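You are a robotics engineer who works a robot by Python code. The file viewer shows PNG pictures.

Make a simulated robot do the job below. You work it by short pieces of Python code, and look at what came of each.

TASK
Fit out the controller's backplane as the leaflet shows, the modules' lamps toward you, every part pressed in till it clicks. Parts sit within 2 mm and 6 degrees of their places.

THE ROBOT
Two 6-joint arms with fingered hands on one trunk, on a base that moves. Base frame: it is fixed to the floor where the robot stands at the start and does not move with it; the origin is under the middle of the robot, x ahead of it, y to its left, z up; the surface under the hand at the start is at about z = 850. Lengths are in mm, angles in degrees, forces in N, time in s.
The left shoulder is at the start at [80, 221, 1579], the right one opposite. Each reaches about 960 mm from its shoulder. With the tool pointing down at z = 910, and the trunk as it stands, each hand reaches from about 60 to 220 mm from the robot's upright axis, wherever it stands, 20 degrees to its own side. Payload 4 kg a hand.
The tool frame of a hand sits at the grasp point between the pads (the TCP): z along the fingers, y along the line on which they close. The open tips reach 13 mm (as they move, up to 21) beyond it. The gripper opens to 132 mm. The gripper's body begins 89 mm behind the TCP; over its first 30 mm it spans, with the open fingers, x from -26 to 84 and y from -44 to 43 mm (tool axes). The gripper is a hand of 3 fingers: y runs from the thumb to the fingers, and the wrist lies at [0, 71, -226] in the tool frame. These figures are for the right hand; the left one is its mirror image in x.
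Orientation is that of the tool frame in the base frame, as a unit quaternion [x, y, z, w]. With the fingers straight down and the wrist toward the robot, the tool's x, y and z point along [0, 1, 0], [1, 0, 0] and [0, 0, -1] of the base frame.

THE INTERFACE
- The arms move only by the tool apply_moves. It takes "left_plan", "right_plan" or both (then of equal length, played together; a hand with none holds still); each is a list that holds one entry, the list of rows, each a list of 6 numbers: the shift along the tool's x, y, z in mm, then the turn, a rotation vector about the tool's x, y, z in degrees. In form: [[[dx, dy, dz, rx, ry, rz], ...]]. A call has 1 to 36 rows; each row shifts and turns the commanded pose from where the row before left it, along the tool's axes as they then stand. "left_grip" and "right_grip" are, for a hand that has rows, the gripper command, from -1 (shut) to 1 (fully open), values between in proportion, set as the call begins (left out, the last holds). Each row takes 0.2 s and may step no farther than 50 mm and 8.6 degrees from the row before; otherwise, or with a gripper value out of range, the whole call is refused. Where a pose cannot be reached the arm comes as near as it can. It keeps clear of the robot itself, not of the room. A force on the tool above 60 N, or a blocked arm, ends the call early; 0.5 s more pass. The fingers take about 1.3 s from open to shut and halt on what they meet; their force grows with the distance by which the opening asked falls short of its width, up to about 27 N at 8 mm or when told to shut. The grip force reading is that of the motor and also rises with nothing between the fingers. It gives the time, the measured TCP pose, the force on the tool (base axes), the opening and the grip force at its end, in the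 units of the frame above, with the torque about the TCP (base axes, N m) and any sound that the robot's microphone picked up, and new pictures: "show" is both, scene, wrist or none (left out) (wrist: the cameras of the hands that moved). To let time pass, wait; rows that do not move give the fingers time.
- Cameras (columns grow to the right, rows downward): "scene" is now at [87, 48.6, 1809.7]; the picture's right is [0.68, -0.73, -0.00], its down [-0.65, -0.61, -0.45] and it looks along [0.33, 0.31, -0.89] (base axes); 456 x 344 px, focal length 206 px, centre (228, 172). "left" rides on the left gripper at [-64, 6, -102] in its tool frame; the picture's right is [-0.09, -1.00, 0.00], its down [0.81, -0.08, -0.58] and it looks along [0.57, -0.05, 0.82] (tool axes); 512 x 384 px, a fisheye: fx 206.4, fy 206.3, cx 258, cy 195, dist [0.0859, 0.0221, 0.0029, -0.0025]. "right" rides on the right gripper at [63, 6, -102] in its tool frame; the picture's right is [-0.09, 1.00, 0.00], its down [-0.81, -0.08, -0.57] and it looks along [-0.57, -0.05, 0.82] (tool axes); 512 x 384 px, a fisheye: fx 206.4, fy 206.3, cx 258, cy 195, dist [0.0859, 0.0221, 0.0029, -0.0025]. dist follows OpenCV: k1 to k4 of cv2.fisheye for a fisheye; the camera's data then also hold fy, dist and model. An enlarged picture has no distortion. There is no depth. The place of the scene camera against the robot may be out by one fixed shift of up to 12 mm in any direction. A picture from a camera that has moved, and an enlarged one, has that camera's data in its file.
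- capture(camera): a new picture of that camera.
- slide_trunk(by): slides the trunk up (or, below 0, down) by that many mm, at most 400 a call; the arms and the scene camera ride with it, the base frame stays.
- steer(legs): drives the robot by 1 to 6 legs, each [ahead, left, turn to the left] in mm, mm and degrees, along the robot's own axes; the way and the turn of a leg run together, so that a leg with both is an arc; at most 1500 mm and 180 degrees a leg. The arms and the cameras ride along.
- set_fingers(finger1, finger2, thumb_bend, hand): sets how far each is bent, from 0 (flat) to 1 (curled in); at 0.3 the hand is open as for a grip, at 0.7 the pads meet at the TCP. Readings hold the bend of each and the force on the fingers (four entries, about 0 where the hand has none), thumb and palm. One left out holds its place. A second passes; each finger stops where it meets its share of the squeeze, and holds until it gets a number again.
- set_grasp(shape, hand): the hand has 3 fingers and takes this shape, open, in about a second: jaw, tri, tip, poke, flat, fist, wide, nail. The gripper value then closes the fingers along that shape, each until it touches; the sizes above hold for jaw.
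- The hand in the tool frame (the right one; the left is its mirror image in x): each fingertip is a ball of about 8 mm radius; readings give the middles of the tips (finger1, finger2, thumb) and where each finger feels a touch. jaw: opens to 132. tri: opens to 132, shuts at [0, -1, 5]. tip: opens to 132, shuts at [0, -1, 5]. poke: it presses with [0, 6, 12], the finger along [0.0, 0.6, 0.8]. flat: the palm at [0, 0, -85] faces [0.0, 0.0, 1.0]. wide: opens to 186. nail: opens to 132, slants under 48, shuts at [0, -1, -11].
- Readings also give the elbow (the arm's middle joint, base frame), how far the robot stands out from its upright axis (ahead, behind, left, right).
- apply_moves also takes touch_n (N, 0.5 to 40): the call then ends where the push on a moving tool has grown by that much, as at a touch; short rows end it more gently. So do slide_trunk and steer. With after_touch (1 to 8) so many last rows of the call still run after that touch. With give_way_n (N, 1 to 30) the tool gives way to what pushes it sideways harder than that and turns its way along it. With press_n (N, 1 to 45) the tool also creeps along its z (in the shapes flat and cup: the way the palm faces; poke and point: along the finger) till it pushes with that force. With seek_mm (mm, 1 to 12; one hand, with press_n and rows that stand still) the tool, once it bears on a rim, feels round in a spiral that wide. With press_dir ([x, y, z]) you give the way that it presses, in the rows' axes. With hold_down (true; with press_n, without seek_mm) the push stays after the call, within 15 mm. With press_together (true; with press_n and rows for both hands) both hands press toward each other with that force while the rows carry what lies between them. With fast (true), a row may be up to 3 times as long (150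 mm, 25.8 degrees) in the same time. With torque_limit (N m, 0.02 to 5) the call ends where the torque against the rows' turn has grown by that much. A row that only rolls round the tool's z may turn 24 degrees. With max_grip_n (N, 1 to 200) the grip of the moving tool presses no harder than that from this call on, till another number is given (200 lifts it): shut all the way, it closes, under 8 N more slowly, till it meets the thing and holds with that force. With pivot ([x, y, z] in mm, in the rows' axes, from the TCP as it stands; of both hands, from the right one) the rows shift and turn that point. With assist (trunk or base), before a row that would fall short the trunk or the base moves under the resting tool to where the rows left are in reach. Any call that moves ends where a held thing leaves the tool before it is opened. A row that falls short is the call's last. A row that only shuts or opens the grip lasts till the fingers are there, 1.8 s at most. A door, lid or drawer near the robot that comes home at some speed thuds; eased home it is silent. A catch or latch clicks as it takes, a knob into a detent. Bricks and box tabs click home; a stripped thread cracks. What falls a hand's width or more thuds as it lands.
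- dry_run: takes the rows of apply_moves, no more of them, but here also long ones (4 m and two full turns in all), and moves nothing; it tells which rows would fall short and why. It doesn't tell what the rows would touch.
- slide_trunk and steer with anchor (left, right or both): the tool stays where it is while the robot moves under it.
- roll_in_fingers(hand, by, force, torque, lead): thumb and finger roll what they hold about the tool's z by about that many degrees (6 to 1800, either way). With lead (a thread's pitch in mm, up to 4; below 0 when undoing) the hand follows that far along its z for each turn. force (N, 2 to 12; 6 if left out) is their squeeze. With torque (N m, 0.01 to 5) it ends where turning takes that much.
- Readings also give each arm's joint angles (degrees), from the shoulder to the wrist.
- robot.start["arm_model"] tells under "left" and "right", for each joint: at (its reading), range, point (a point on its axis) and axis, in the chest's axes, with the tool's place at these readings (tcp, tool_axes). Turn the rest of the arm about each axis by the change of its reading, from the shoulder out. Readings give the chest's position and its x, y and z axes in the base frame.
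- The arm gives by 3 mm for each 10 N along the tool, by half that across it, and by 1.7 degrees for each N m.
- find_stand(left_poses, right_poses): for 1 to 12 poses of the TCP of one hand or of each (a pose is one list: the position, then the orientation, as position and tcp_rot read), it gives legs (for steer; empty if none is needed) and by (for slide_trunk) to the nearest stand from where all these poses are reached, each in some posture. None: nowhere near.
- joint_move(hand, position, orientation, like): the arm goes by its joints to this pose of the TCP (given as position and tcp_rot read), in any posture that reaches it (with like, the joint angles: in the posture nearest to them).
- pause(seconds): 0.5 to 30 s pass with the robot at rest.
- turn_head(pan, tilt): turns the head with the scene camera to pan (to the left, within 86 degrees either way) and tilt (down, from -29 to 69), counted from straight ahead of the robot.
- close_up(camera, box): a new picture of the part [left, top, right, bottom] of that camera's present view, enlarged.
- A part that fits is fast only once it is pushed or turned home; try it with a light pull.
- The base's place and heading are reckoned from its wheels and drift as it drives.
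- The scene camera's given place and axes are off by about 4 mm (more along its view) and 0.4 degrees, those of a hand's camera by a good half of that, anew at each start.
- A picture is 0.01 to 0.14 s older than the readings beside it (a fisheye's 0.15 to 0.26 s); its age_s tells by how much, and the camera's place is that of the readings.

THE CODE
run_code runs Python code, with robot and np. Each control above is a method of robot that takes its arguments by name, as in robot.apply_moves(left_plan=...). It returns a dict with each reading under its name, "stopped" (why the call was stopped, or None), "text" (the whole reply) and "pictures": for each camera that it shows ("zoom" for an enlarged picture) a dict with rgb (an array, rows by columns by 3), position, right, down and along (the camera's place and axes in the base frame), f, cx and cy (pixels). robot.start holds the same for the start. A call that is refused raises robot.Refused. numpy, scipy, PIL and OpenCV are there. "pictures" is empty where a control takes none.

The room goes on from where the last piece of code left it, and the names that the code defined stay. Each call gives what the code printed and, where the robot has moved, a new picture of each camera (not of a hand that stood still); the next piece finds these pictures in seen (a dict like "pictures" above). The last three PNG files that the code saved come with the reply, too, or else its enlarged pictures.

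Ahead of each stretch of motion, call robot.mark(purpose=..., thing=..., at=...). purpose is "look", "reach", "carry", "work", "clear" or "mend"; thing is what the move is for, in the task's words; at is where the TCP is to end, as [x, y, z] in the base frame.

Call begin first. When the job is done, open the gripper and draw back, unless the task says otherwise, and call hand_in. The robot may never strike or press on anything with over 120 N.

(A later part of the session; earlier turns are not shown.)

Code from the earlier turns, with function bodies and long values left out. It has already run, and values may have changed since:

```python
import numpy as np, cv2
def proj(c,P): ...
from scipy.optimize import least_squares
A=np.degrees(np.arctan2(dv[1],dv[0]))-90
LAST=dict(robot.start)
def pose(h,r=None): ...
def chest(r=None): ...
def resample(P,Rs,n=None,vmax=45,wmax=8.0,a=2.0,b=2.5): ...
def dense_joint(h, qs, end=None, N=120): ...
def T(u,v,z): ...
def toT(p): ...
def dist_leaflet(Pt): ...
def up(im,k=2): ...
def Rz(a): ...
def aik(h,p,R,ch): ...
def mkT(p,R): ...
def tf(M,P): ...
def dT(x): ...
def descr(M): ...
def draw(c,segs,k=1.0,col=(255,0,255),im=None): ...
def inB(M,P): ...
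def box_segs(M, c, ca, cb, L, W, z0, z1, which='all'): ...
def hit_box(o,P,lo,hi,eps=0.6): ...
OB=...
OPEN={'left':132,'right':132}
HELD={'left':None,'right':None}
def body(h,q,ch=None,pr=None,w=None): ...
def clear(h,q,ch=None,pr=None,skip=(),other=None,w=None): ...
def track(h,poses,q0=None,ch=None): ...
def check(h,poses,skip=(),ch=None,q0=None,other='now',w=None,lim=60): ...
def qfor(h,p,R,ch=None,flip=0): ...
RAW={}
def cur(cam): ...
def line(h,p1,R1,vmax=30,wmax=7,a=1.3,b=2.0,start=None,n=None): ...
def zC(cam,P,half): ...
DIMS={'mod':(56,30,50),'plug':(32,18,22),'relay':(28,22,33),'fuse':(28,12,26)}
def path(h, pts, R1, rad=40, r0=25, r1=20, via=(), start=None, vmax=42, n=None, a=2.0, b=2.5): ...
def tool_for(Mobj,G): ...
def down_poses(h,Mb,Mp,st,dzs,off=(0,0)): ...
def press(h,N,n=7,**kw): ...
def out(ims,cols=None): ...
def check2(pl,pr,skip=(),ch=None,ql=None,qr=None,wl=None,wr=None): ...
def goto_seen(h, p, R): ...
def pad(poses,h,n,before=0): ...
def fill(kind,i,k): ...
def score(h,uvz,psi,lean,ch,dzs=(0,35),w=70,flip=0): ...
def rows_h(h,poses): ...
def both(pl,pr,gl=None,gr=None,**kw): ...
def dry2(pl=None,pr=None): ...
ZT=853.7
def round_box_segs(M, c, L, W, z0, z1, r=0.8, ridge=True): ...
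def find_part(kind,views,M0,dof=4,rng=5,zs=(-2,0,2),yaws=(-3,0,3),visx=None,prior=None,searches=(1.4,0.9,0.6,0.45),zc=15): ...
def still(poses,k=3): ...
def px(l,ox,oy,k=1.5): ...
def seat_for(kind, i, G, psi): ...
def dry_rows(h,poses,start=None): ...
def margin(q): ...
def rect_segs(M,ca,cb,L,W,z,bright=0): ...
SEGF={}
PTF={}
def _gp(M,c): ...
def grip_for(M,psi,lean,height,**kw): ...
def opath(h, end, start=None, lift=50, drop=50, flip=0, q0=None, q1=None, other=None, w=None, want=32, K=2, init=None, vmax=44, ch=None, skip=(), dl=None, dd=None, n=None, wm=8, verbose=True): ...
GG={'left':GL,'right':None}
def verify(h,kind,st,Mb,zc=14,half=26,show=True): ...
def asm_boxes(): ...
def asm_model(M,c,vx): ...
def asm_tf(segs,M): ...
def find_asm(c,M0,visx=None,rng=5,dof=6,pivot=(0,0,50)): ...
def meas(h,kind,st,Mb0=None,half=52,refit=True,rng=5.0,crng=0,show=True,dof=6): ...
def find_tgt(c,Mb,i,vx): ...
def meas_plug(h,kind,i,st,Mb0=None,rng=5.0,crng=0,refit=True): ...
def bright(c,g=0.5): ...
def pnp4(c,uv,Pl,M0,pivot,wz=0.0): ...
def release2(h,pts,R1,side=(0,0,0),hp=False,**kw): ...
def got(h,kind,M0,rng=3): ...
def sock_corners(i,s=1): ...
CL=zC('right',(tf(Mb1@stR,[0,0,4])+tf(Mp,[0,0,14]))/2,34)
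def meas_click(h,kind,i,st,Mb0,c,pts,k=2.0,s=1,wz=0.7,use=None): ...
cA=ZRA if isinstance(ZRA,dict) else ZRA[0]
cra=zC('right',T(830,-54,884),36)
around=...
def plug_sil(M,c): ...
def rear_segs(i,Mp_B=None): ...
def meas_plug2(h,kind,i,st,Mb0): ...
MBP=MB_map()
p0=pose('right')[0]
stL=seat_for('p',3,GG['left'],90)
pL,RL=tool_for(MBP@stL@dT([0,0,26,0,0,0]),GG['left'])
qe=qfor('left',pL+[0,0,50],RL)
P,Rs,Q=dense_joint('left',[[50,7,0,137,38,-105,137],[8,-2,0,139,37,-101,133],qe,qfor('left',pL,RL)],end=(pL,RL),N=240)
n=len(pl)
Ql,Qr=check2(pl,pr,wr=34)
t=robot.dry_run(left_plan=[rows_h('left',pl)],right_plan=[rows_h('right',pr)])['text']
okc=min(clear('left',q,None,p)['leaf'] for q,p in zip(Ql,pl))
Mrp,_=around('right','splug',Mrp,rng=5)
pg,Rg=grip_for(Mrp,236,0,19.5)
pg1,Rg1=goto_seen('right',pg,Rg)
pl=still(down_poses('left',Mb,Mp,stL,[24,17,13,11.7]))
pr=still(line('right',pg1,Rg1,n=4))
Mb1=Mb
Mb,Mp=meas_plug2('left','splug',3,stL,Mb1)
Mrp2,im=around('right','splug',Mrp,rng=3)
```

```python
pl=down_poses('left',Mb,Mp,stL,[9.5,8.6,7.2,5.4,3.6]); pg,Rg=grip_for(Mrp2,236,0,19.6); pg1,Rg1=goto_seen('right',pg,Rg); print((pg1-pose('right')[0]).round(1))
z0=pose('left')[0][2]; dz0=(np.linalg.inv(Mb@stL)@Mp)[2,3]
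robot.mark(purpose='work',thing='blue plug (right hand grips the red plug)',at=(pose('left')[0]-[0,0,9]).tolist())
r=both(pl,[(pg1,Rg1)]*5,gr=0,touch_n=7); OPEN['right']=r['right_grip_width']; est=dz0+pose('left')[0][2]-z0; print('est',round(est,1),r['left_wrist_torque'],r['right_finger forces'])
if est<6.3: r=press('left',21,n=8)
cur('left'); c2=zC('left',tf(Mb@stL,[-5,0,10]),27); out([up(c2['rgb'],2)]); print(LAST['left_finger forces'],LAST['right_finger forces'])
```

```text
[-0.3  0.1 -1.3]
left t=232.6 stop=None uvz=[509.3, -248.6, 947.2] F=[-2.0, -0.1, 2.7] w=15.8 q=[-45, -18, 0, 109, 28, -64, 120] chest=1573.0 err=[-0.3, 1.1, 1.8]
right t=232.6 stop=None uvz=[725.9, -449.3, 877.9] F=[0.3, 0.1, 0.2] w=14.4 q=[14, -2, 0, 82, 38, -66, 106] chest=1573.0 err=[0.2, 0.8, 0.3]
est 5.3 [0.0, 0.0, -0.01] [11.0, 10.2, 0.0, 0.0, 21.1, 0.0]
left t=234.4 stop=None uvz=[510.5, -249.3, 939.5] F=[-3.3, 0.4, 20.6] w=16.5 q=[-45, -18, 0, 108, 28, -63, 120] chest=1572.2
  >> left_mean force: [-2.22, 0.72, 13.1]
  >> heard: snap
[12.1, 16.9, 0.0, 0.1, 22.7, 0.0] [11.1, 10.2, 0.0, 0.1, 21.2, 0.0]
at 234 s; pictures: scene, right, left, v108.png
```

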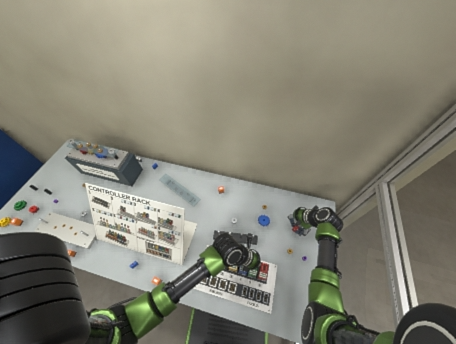

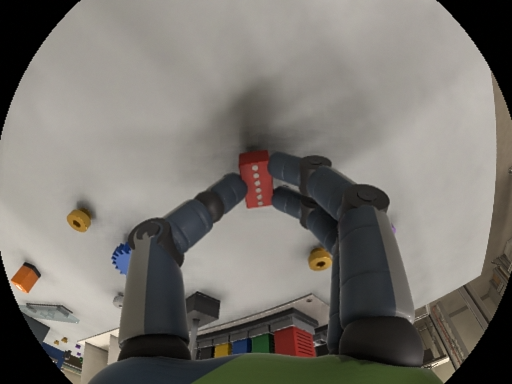

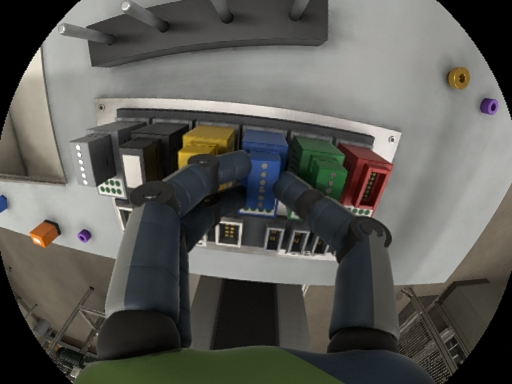

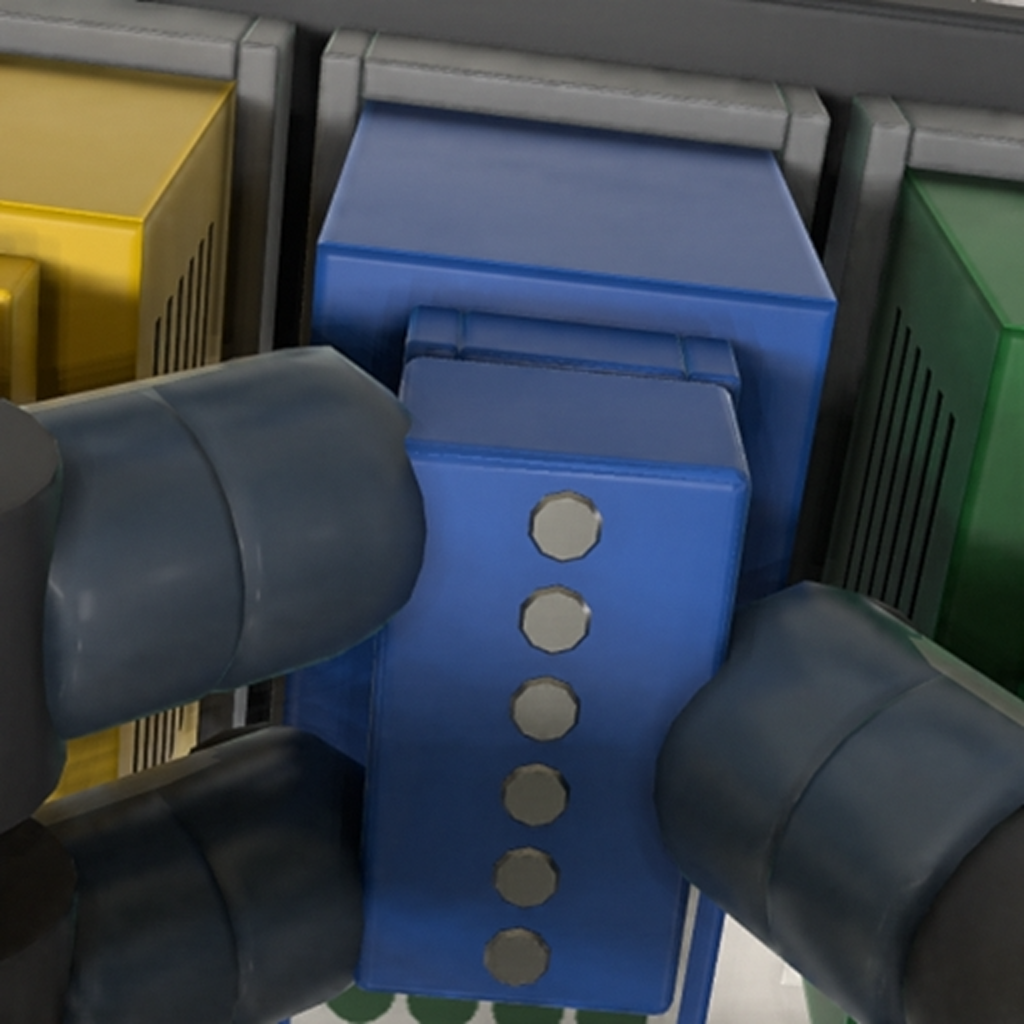

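```python
fill('p',3,'plug'); HELD['left']=None
im=got('right','splug',Mrp2)
k=1932/2/512
o1=px([(327,1299),(591,1220),(289,1009),(381,1191),(519,1149),(512,1036),(370,1079),(299,1417),(526,1354),(299,1399),(532,1338),(271,1156)],0,966,k)
o2=px([(1205,128),(1503,274),(1301,63),(1458,138),(1491,22),(1276,391),(1516,501),(1267,355),(1520,470),(1593,232)],966,0,k)
def rel_res(x):
    L,W,H,ll,lw,hb=x[:6]; r=[]
    # x along the seen face (left to right in the picture), y away from the camera
    A_=[[-L/2,-W/2,H],[L/2,-W/2,H],[-L/2,W/2,H],[-ll/2,-lw/2,H+.2],[ll/2,-lw/2,H+.2],[ll/2,lw/2,H+.2],[-ll/2,lw/2,H+.2],[-14,-11,0],[14,-11,0],[-14,-11,hb],[14,-11,hb],[-14,11,hb]]
    B_=[[-L/2,-W/2,H],[L/2,-W/2,H],[-ll/2,-lw/2,H+.2],[ll/2,-lw/2,H+.2],[ll/2,lw/2,H+.2],[-14,-11,0],[14,-11,0],[-14,-11,hb],[14,-11,hb],[14,11,hb]]
    M1=mkT(T(x[6],x[7],x[8]),Rz(A+x[9])); M2=mkT(T(x[10],x[11],x[12]),Rz(A+x[13])); rel_res.M=(M1,M2)
    return np.r_[(proj(cra,tf(M1,A_))-o1).ravel(),(proj(cA,tf(M2,B_))-o2).ravel()]
s=least_squares(rel_res,[27,21,33,14,9,5,833,-57,ZT,-57,830,-59,ZT,-57]); print(s.x.round(2),np.abs(s.fun).max().round(1),s.fun.std().round(2))
out([im])
```

```text
fit [(169, 6)] med 0.041 inl 0.97
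([726.21, -448.49, 856.53], [-32.69, 0.21, 1.96]) tips in part [[11.2, -14.4, 17.5], [-12.3, -13.5, 17.7], [-0.3, 15.0, 18.5]] [11.1, 10.2, 0.0, 0.1, 21.2, 0.0] [[12.2, 14.2, 5.4], [-11.3, 14.1, 5.1], [-0.3, -14.7, 3.2]]
[ 27.6  21.5  36.   14.    8.    5.5 831.  -58.  856.4 -56.6 830.6 -55.3 854.7 -56.7] 2.7 1.03
at 234 s; pictures: v109.png
```

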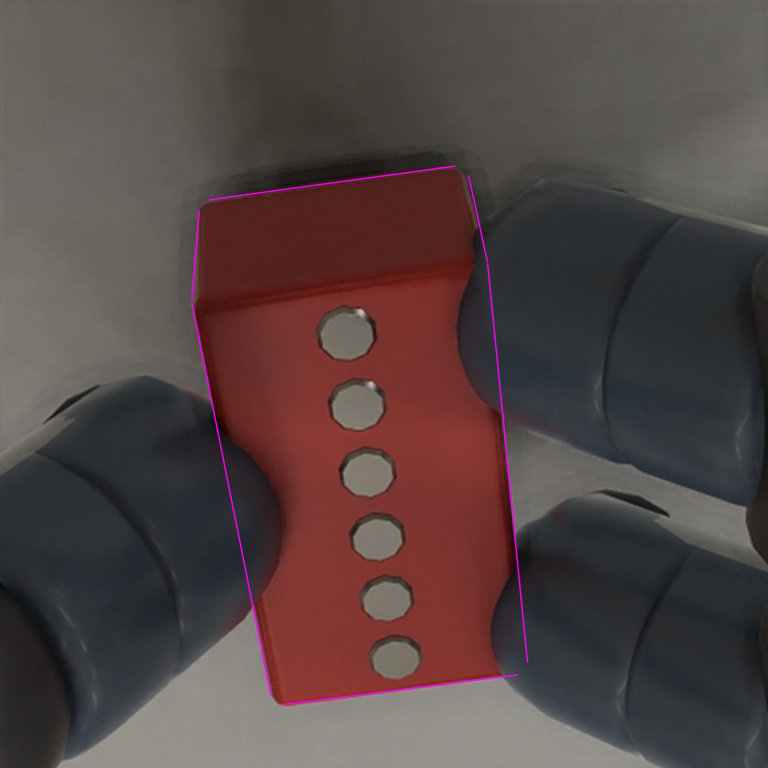

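```python
DIMS['relay']=(28,22,36)
def relay_segs(M,c):
    s=round_box_segs(M,c,27.6,21.6,5.5,36,0.8,ridge=False)+rect_segs(M,0,0,14,8,36.2,1)
    o=inB(M,c['position']); lo=np.array([-13.8,-10.8,5.5]); hi=np.array([13.8,10.8,36])
    s=[x for x in s if not(abs(inB(M,x[0])[2]-inB(M,x[1])[2])<0.1 and inB(M,x[0])[2]<8)]
    for a,b,_ in box_segs(M,c,0,0,28,22,0,5.5):
        Q=inB(M,np.array([a+(b-a)*t for t in np.linspace(0,1,13)])); v=~hit_box(o,Q,lo+0.3,hi-0.3,0.01)
        if v.sum()>=4: k=np.where(v)[0]; s.append((tf(M,Q[k[0]]),tf(M,Q[k[-1]]),None))
    return s
SEGF['relay']=relay_segs; PTF['relay']=lambda M,c:[]
Mra=find_part('relay',cra,rel_res.M[0],dof=4,rng=0,zc=20); M2=find_part('relay',cA,rel_res.M[1],dof=4,rng=0,zc=20); print(descr(Mra),descr(M2))
out([draw(cra,relay_segs(Mra,cra),1.5),draw(cA,relay_segs(M2,cA),1.5)])
Mra=mkT(T(832,-56,ZT),Rz(A-56.6)); OB['relA']=(832,-56,-56.6,28,22,890)
for ln in (0,-4,-8): print(ln,score('left',(832,-56,ZT+32),213.4,ln,chest(),(0,45)))
pa,Ra=grip_for(Mra,213,-3,32.5); p0=pose('left')[0]
pl=still(release2('left',[p0+[0,0,85],T(680,-170,1070),pa+[0,0,110],pa+[0,0,45]],Ra,hp=True,rad=70,r0=45,r1=40))
stR=seat_for('p',5,GG['right'],270); pR,RR=tool_for(MBP@stR@dT([0,0,26,0,0,0]),GG['right']); p0r=pose('right')[0]
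n=len(pl); pr=pad(path('right',[p0r+[0,0,130],pR+[0,0,48],pR],RR,rad=55,r0=40,r1=30,n=18),'right',n,before=n-22)
Ql,Qr=check2(pl,pr,wl=22); dry2(pl,pr); print([toT(p).round().tolist() for p,R in pl[::4]])
```

```text
fit [(256, 0)] med 0.065 inl 0.85
fit [(239, 0)] med 0.088 inl 0.95
([831.02, -57.99, 856.47], [-56.85, 0.0, 0.0]) ([830.68, -54.84, 854.29], [-56.77, 0.0, 0.0])
0 (np.float64(11.339843716536393), array([ -14.8,   23.9,    0. ,   50. ,  -35.1,  -47.7, -120.5]))
-4 (np.float64(13.793992908788558), array([ -13.4,   21.6,    0. ,   53.5,  -31.6,  -45.3, -121.9]))
-8 (np.float64(15.878585169380623), array([ -12. ,   19.6,    0. ,   56.2,  -28. ,  -42.7, -123.3]))
left rows 41 bad [] end q [-14.0, 19.0, 0.0, 65.0, -29.0, -54.0, -128.0] minmargin 24.0 {'leaf': (3, 27), 'wall': (59, 36), 'plate': (44, 0), 'm1': (38, 0), 'mf1': (39, 0), 'm3': (5, 0), 'mf3': (1, 0), 'm2': (6, 0), 'mf2': (4, 0), 'm4': (8, 0), 'mf4': (7, 0), 'm5': (40, 0), 'mf5': (39, 0), 'p2': (-2, 0), 'p1': (32, 0), 'p4': (-1, 0), 'p3': (-1, 0), 'relA': (33, 37)}
right rows 41 bad [] end q [-15.0, -29.0, 0.0, 120.0, 35.0, -77.0, 110.0] minmargin 8.4 {'table': (0, 0), 'm3': (57, 36), 'mf3': (58, 36), 'm4': (30, 36), 'mf4': (28, 36), 'm5': (24, 36), 'mf5': (16, 36), 'p4': (18, 36), 'p3': (49, 36)}
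Traceback (most recent call last):
  File "code182", line 19, in <module>
    Ql,Qr=check2(pl,pr,wl=22); dry2(pl,pr); print([toT(p).round().tolist() for p,R in pl[::4]])
                               ~~~~^^^^^^^
  File "code68", line 25, in dry2
    print([l for l in robot.dry_run(**a)['text'].split('\n') if 'fingertips' not in l])
                      ~~~~~~~~~~~~~^^^^^
Refused: the rows must be a list of 1 to 36 entries
at 234 s; pictures: v110.png
```

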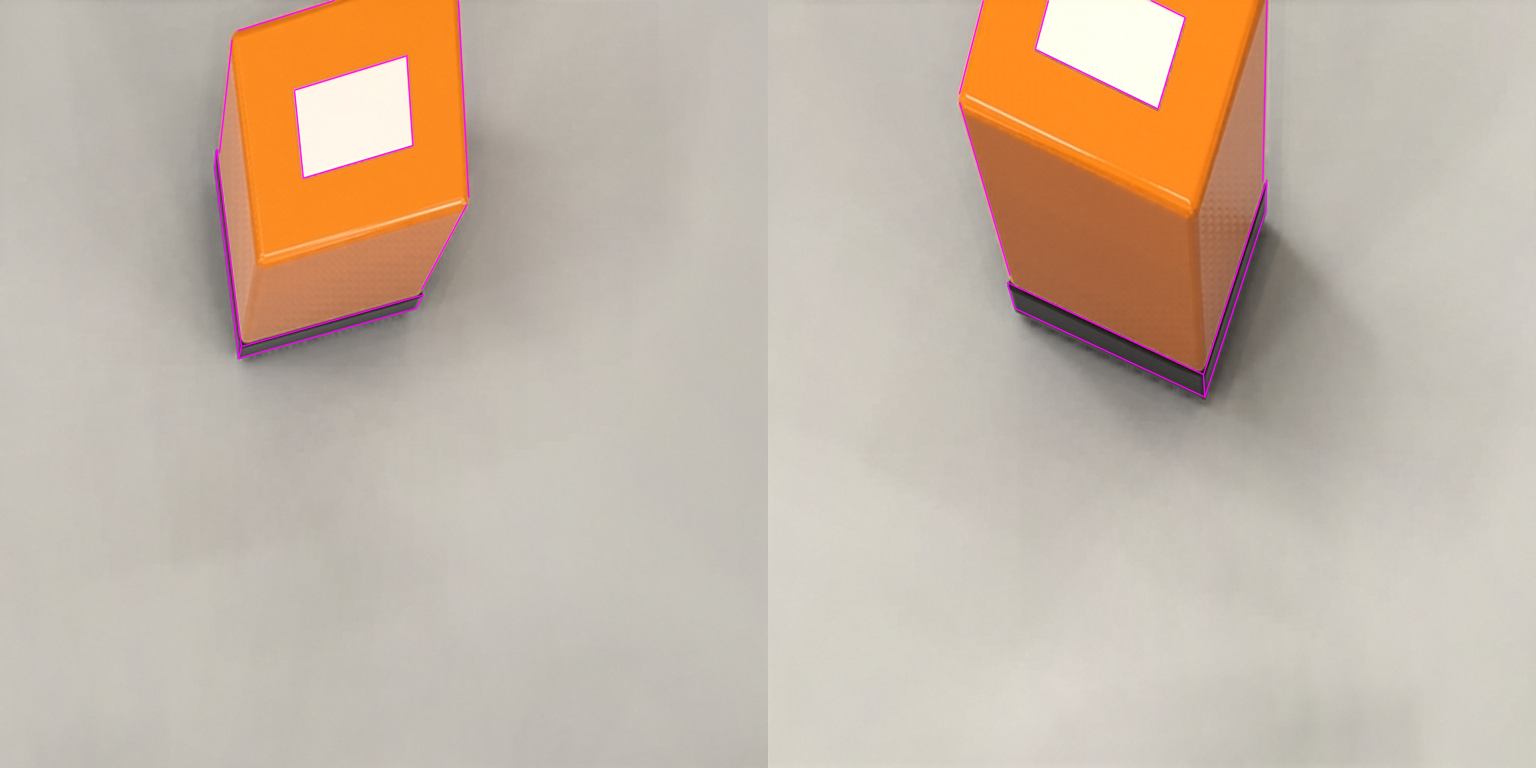

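```python
_resample=resample; WM=[None]
def resample(P,Rs,n=None,vmax=45,wmax=8.0,a=2.0,b=2.5): return _resample(P,Rs,n,vmax,WM[0] or wmax,a,b)
pa,Ra=grip_for(Mra,213,0,32.5)
for via in ([T(690,-250,1090),T(800,-160,1060)],[T(680,-230,1100),T(810,-140,1070)],[T(700,-270,1070),T(810,-170,1040)]):
    WM[0]=10.6
    pl=still(release2('left',[p0+[0,0,90]]+via+[pa+[0,0,105],pa+[0,0,45]],Ra,hp=True,rad=70,r0=45,r1=40,vmax=46)); WM[0]=None
    n=len(pl); pr=pad(path('right',[p0r+[0,0,130],pR+[0,0,48],pR],RR,rad=55,r0=40,r1=30,n=17),'right',n,before=n-20)
    Ql,_=track('left',pl); Qr,_=track('right',pr)
    cs=[clear('left',q,None,p,(),body('right',q2,None,p2),22) for q,p,q2,p2 in zip(Ql,pl,Qr,pr)]
    print(n,{k:(round(min(c[k] for c in cs)),int(np.argmin([c[k] for c in cs]))) for k in ('leaf','other','pins','wall')},round(min(margin(q) for q in Ql)))
    if n<=36: dry2(pl,pr)
```

```text
34 {'leaf': (25, 30), 'other': (113, 10), 'pins': (60, 0), 'wall': (57, 29)} 25
['every row is in reach']
34 {'leaf': (25, 30), 'other': (124, 9), 'pins': (60, 0), 'wall': (57, 29)} 24
['every row is in reach']
34 {'leaf': (25, 30), 'other': (102, 10), 'pins': (60, 0), 'wall': (57, 29)} 26
['every row is in reach']
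at 234 s; pictures: scene
```

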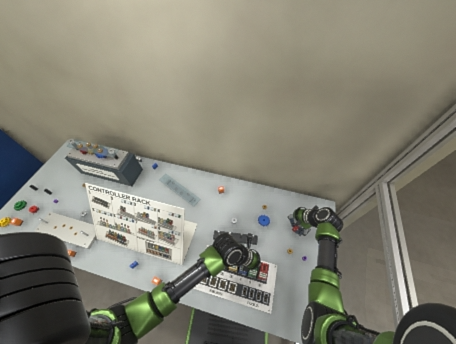

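```python
for ln in (-4,0,4,8):
    p,R=grip_for(Mra,213,ln,32.5); q=qfor('left',p,R); S=body('left',q,None,(p,R),36); d=dist_leaflet(toT(S[:,:3]))-S[:,3]; j=np.argmin(d)
    print(ln,q.round(),round(d[j]),j,toT(S[j,:3]).round(),S[j,3],round(aik('left',p,R,chest())[1]))
cur('scene'); zz=robot.close_up(camera='scene',box=[60,210,280,344])['pictures']['zoom']; out([up(zz['rgb'],2)])
```

```text
-4 [ -13.   21.    0.   54.  -32.  -45. -122.] 11 12 [ 564.  -58. 1192.] 56.0 674
0 [ -15.   24.    0.   50.  -35.  -48. -121.] 23 12 [ 575.  -66. 1197.] 56.0 681
4 [ -16.   26.    0.   46.  -38.  -50. -119.] 35 11 [ 548.  -69. 1220.] 56.0 690
8 [ -17.   30.    0.   40.  -42.  -52. -117.] 47 11 [ 563.  -78. 1228.] 56.0 699
at 234 s; pictures: v111.png
```

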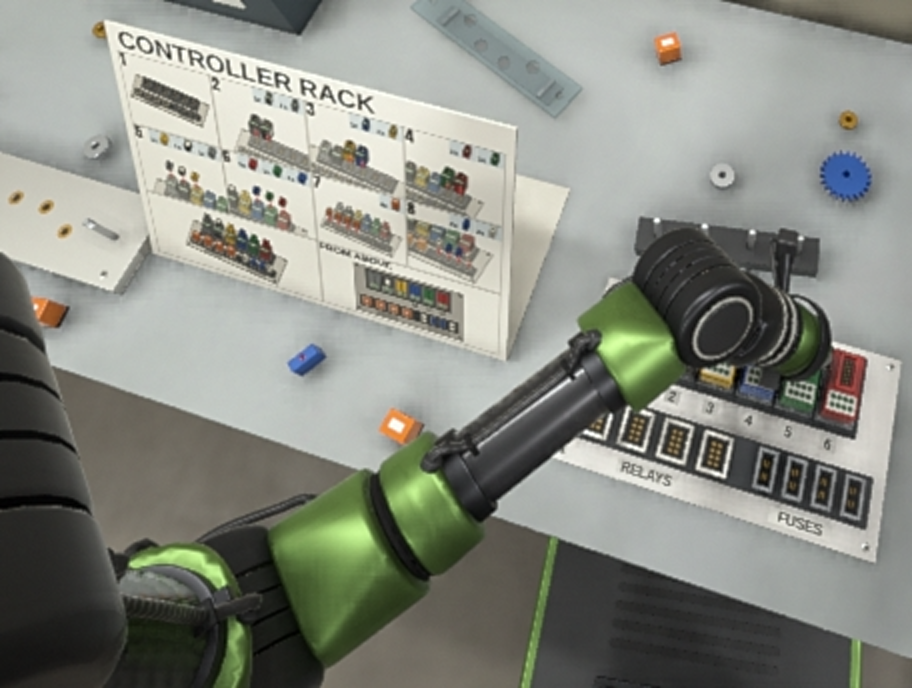

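```python
pa,Ra=grip_for(Mra,213,3,32.5); WM[0]=10.6
pl=still(release2('left',[p0+[0,0,90],T(680,-230,1100),T(810,-140,1070),pa+[0,0,105],pa+[0,0,45]],Ra,hp=True,rad=70,r0=45,r1=40,vmax=46)); WM[0]=None
n=len(pl); pr=pad(path('right',[p0r+[0,0,130],pR+[0,0,48],pR],RR,rad=55,r0=40,r1=30,n=17),'right',n,before=n-20)
Ql,Qr=check2(pl,pr,wl=22)
robot.mark(purpose='carry',thing='red plug (left hand lets go and reaches for a relay)',at=pR.tolist())
r=both(pl,pr,gl=21.5,fast=True)
Mb,Mp=meas_plug('right','splug',5,stR)
Mra,im=around('left','relay',Mra,rng=6); out([im])
```

```text
left rows 34 bad [] end q [-16.0, 22.0, 0.0, 60.0, -33.0, -57.0, -127.0] minmargin 23.7 {'leaf': (30, 26), 'wall': (56, 29), 'plate': (44, 0), 'm1': (38, 0), 'mf1': (39, 0), 'm3': (5, 0), 'mf3': (1, 0), 'm2': (6, 0), 'mf2': (4, 0), 'm4': (8, 0), 'mf4': (7, 0), 'm5': (40, 0), 'mf5': (39, 0), 'p2': (-2, 0), 'p1': (32, 0), 'p4': (-1, 0), 'p3': (-1, 0), 'relA': (33, 30)}
right rows 34 bad [] end q [-15.0, -29.0, 0.0, 120.0, 35.0, -77.0, 110.0] minmargin 7.9 {'table': (0, 0), 'm3': (57, 30), 'mf3': (58, 30), 'm4': (30, 30), 'mf4': (28, 30), 'm5': (24, 30), 'mf5': (16, 30), 'p4': (18, 30), 'p3': (49, 30)}
left t=241.3 stop=None uvz=[831.6, -55.2, 937.1] F=[0.1, -0.2, 0.1] w=22.3 q=[-16, 21, 0, 63, -33, -58, -127] chest=1572.1 err=[-0.3, 1.2, 1.4]
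  >> left_mean force: [0.2, 0.06, -0.3]
right t=241.3 stop=None uvz=[509.8, -331.5, 968.9] F=[0.4, -0.2, -0.2] w=14.3 q=[-14, -30, 0, 121, 35, -76, 109] chest=1572.1 err=[1.2, -1.3, 0.9]
  >> right_mean force: [0.28, 0.01, -0.61]
fit [(168, 6)] med 0.064 inl 0.98
fit [(541, 2)] med 0.17 inl 0.69
slip in hand [-0.  -0.5 -0.1] 0.94 bp ([501.39, -229.35, 867.35], [-0.96, 0.0, 0.0])
part vs seat: da,db,dz [1.4, -2.08, 26.34] roll,pitch,yaw [0.02, 0.87, 0.16]
fit [(164, 2)] med 0.025 inl 1.0
module vs assembly [ 0.2 -0.  -0.1]
part vs seat: da,db,dz [1.19, -2.05, 26.45] roll,pitch,yaw [0.02, 0.87, 0.4]
fit [(290, 0)] med 0.055 inl 1.0
([831.19, -59.38, 852.36], [-56.54, 0.0, 0.0])
tips in part [[-15.7, -15.9, 79.7], [7.4, -17.0, 77.9], [-4.2, 22.7, 80.1]]
at 241 s; pictures: scene, right, left, v112.png, v113.png
```

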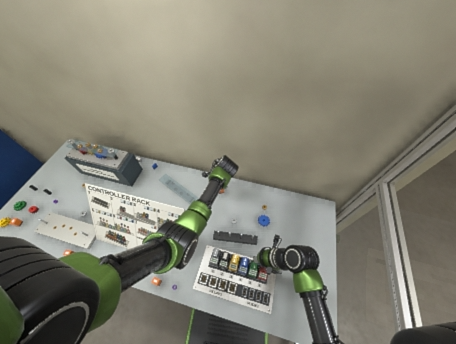

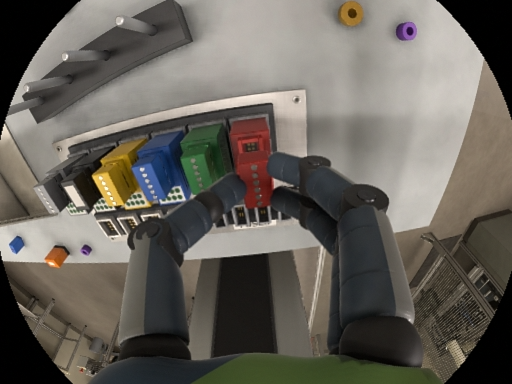

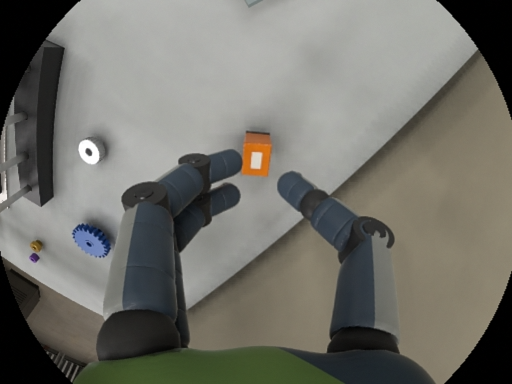

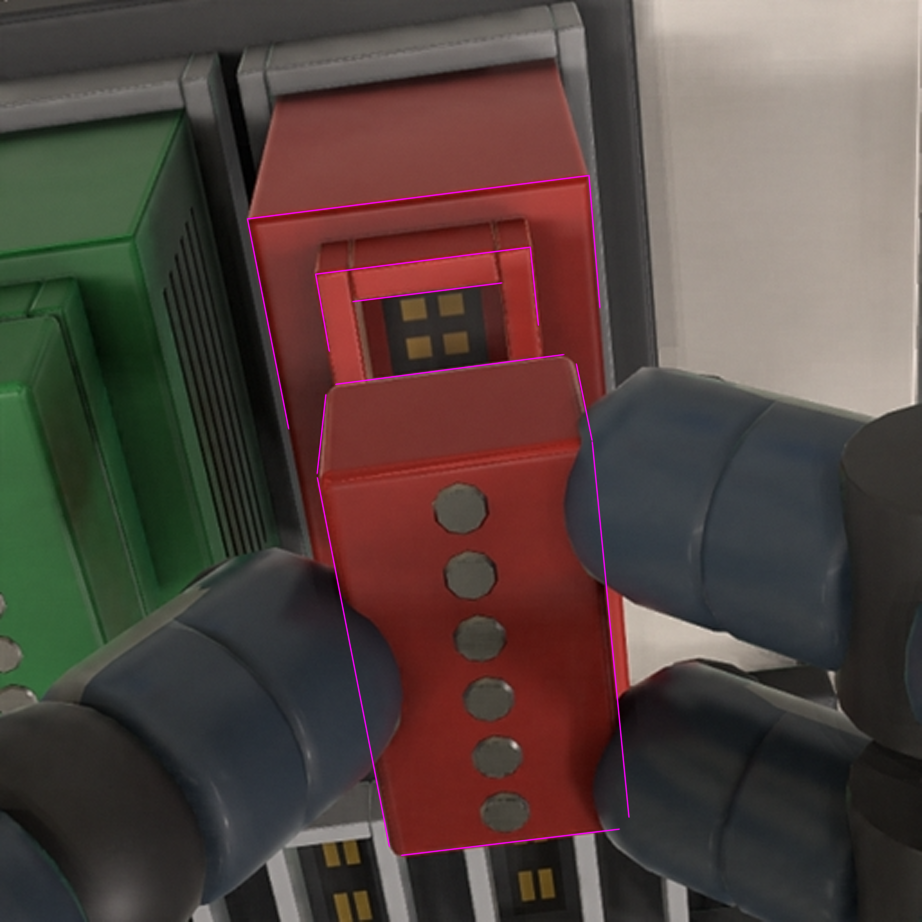

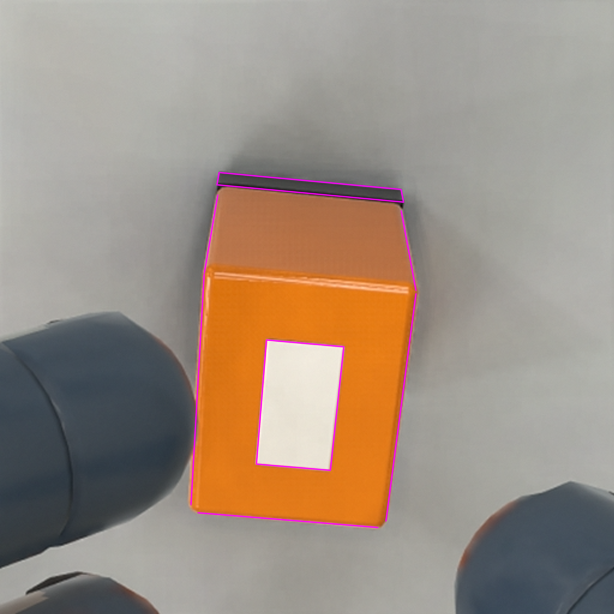

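```python
pa,Ra=grip_for(Mra,213,3,32.8); pa1,Ra1=goto_seen('left',pa,Ra); print((pa1-pose('left')[0]).round(1))
pr=still(down_poses('right',Mb,Mp,stR,[23,17,13,11.5,11]),2); pl=still(path('left',[pa1+[0,0,22],pa1],Ra1,r0=0,r1=15,rad=10,n=5),2)
robot.mark(purpose='carry',thing='red plug (left hand reaches for a relay)',at=pr[-1][0].tolist())
r=both(pl,pr,gl=38)
Mb1=Mb; Mb,Mp=meas_plug2('right','splug',5,stR,Mb1)
Mra2,im=around('left','relay',Mra,rng=3)
```

```text
[  3.4  -4.1 -46.5]
left t=243.0 stop=None uvz=[830.1, -59.5, 890.3] F=[-0.1, 1.0, -1.1] w=38.1 q=[-16, 24, 0, 51, -37, -51, -120] chest=1572.1 err=[-1.6, 1.0, -0.3]
  >> left_mean force: [-0.16, 0.07, 0.04]
right t=243.0 stop=None uvz=[508.8, -328.1, 953.3] F=[-1.2, 0.0, -0.2] w=14.3 q=[-16, -30, 0, 119, 35, -73, 109] chest=1572.1 err=[0.5, 1.4, -0.1]
  >> right_mean force: [0.15, -0.16, -0.1]
fit [(185, 6)] med 0.053 inl 0.94
slip [ 0.  -0.1 -0.1] 0.44
fit [(278, 0)] med 0.049 inl 0.99
socket moved by [2.6 0.8 2.5]
part vs seat: da,db,dz [-1.46, 1.29, 10.11] roll,pitch,yaw [0.6, 0.26, -0.35]
fit [(386, 0)] med 0.063 inl 0.93
([831.61, -58.68, 852.91], [-56.73, 0.0, 0.0])
tips in part [[-12.5, -28.4, 31.5], [11.4, -28.6, 31.9], [-0.9, 27.4, 34.3]]
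at 243 s; pictures: scene, right, left, v114.png
```

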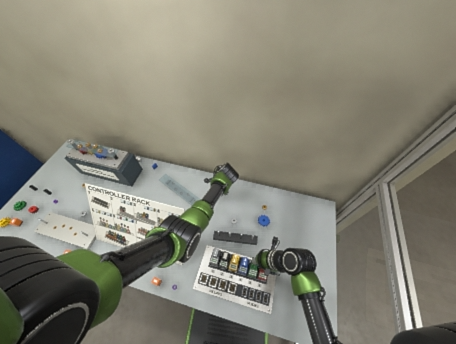

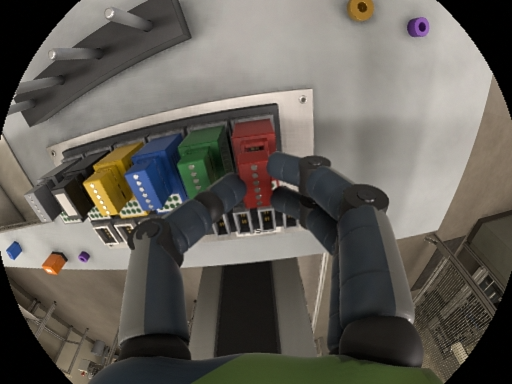

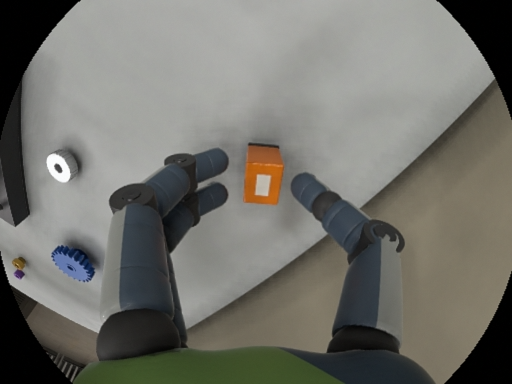

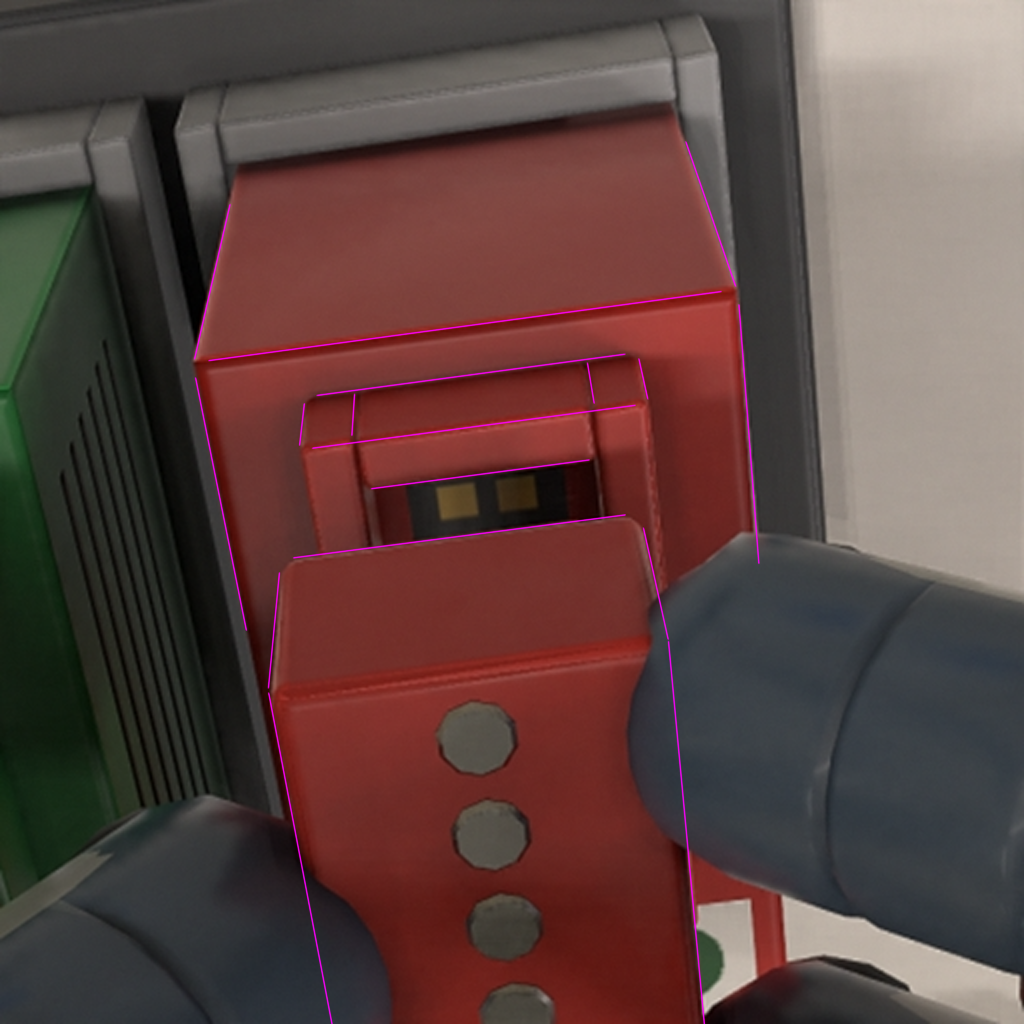

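```python
pr=down_poses('right',Mb,Mp,stR,[9.8,8.6,7.2,5.4,3.6],off=(-0.15,0.15)); pa,Ra=grip_for(Mra2,213,3,32.6); pa1,Ra1=goto_seen('left',pa,Ra); print((pa1-pose('left')[0]).round(1))
z0=pose('right')[0][2]; dz0=(np.linalg.inv(Mb@stR)@Mp)[2,3]
robot.mark(purpose='work',thing='red plug (left hand grips a relay)',at=(pose('right')[0]-[0,0,9]).tolist())
r=both([(pa1,Ra1)]*5,pr,gl=0,touch_n=7); OPEN['left']=r['left_grip_width']; est=dz0+pose('right')[0][2]-z0; print('est',round(est,1),r['right_wrist_torque'],r['left_finger forces'])
if est<6.3: r=press('right',21,n=8)
cur('right'); c2=zC('right',tf(Mb@stR,[-5,0,10]),27); print(LAST['left_finger forces'],LAST['right_finger forces'])
out([up(c2['rgb'],1.8),got('left','relay',Mra2)])
```

```text
[ 0.9  0.6 -0.2]
left t=244.7 stop=None uvz=[831.6, -61.0, 891.1] F=[0.5, 0.0, -0.7] w=20.2 q=[-16, 24, 0, 50, -37, -51, -120] chest=1572.1 err=[0.3, -1.5, 1.0]
right t=244.7 stop=None uvz=[509.1, -330.6, 948.1] F=[2.2, -1.4, 5.1] w=14.7 q=[-17, -30, 0, 118, 34, -72, 109] chest=1572.1 err=[-0.9, -1.6, 1.3]
est 4.9 [0.0, -0.01, 0.02] [10.6, 9.5, 0.0, 0.1, 20.1, 0.1]
right t=246.4 stop=None uvz=[510.5, -329.6, 940.1] F=[-0.2, -3.1, 19.4] w=16.2 q=[-16, -30, 0, 116, 34, -71, 108] chest=1571.4
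  >> right_mean force: [1.33, -2.19, 12.85]
  >> heard: snap
[10.6, 9.4, 0.0, 0.0, 20.0, 0.0] [13.9, 13.3, 0.1, 0.0, 24.4, 0.0]
fit [(300, 0)] med 0.054 inl 0.99
([833.29, -59.48, 852.71], [-58.3, -0.46, 2.5]) tips in part [[-12.0, -15.3, 33.3], [12.5, -16.3, 32.5], [0.1, 18.2, 32.5]] [10.6, 9.4, 0.0, 0.0, 20.0, 0.0] [[-12.2, 14.6, 5.1], [12.2, 16.3, 4.4], [0.8, -18.5, 3.6]]
at 246 s; pictures: scene, right, left, v115.png
```

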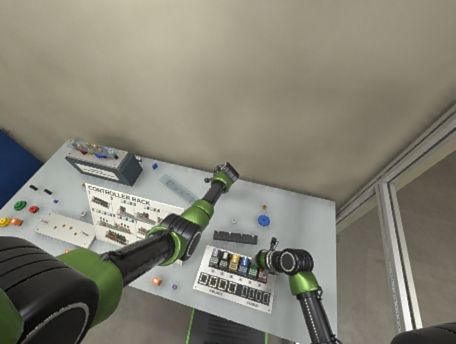

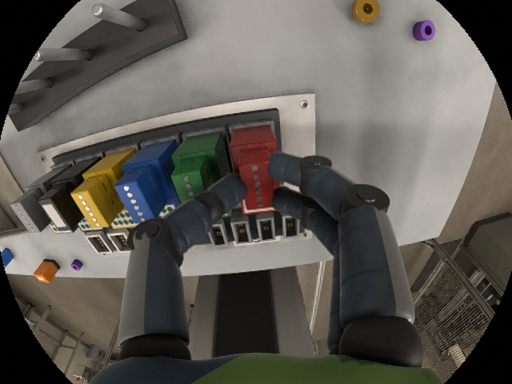

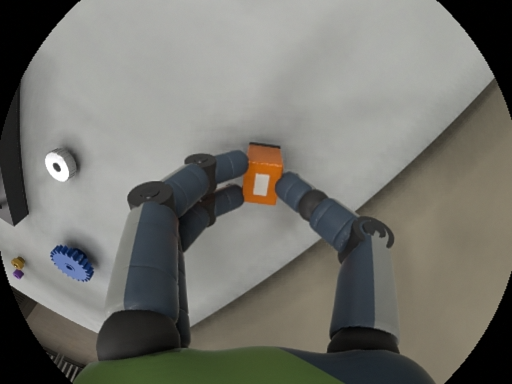

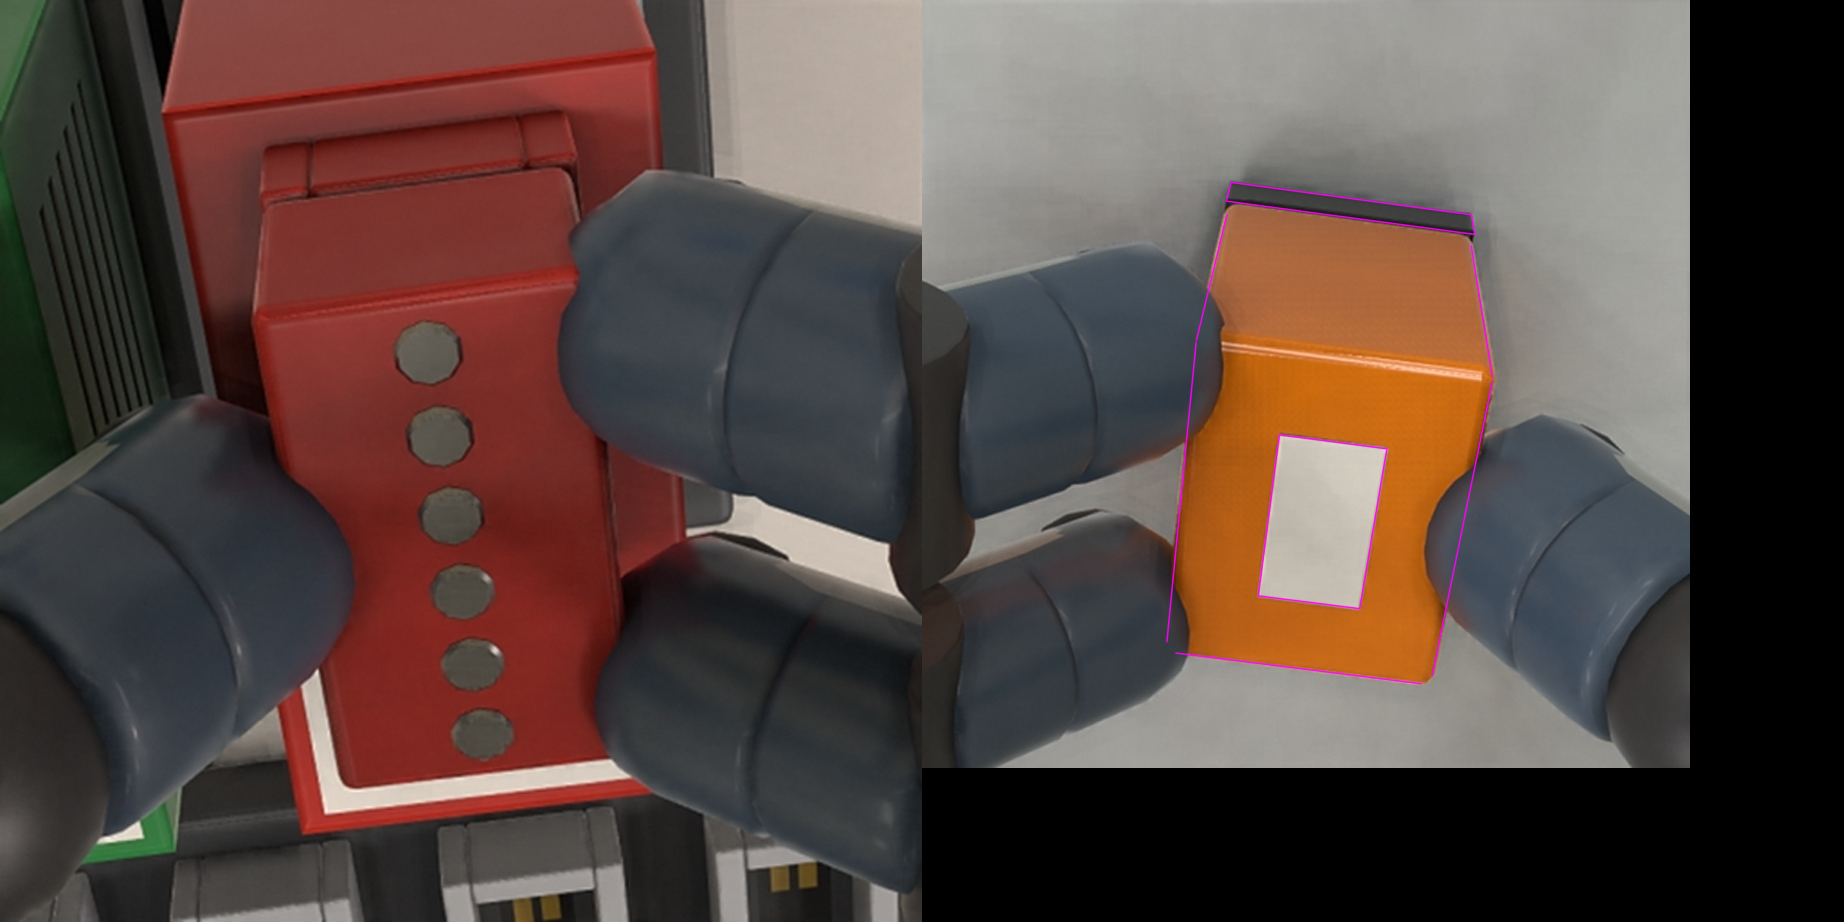

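```python
fill('p',5,'plug'); HELD['right']=None
cur('scene'); cur('left'); cur('right')
za=robot.close_up(camera='scene',box=[320,170,410,270])['pictures']['zoom']
zb=robot.close_up(camera='left',box=[150,260,270,350])['pictures']['zoom']
zc_=robot.close_up(camera='left',box=[380,40,500,160])['pictures']['zoom']
out([up(za['rgb'],2.2),up(zb['rgb'],1.7),up(zc_['rgb'],1.7)],2); print(za['rgb'].shape,zb['rgb'].shape,toT(RAW['left']['position']).round())
```

```text
(344, 456, 3) (512, 512, 3) [795. -15. 995.]
at 246 s; pictures: none, as the robot has not moved
```

```python
out([up(za['rgb'],2.0),up(zb['rgb'],1.3),up(zc_['rgb'],1.3)],2)
```

```text
at 246 s; pictures: v117.png
```

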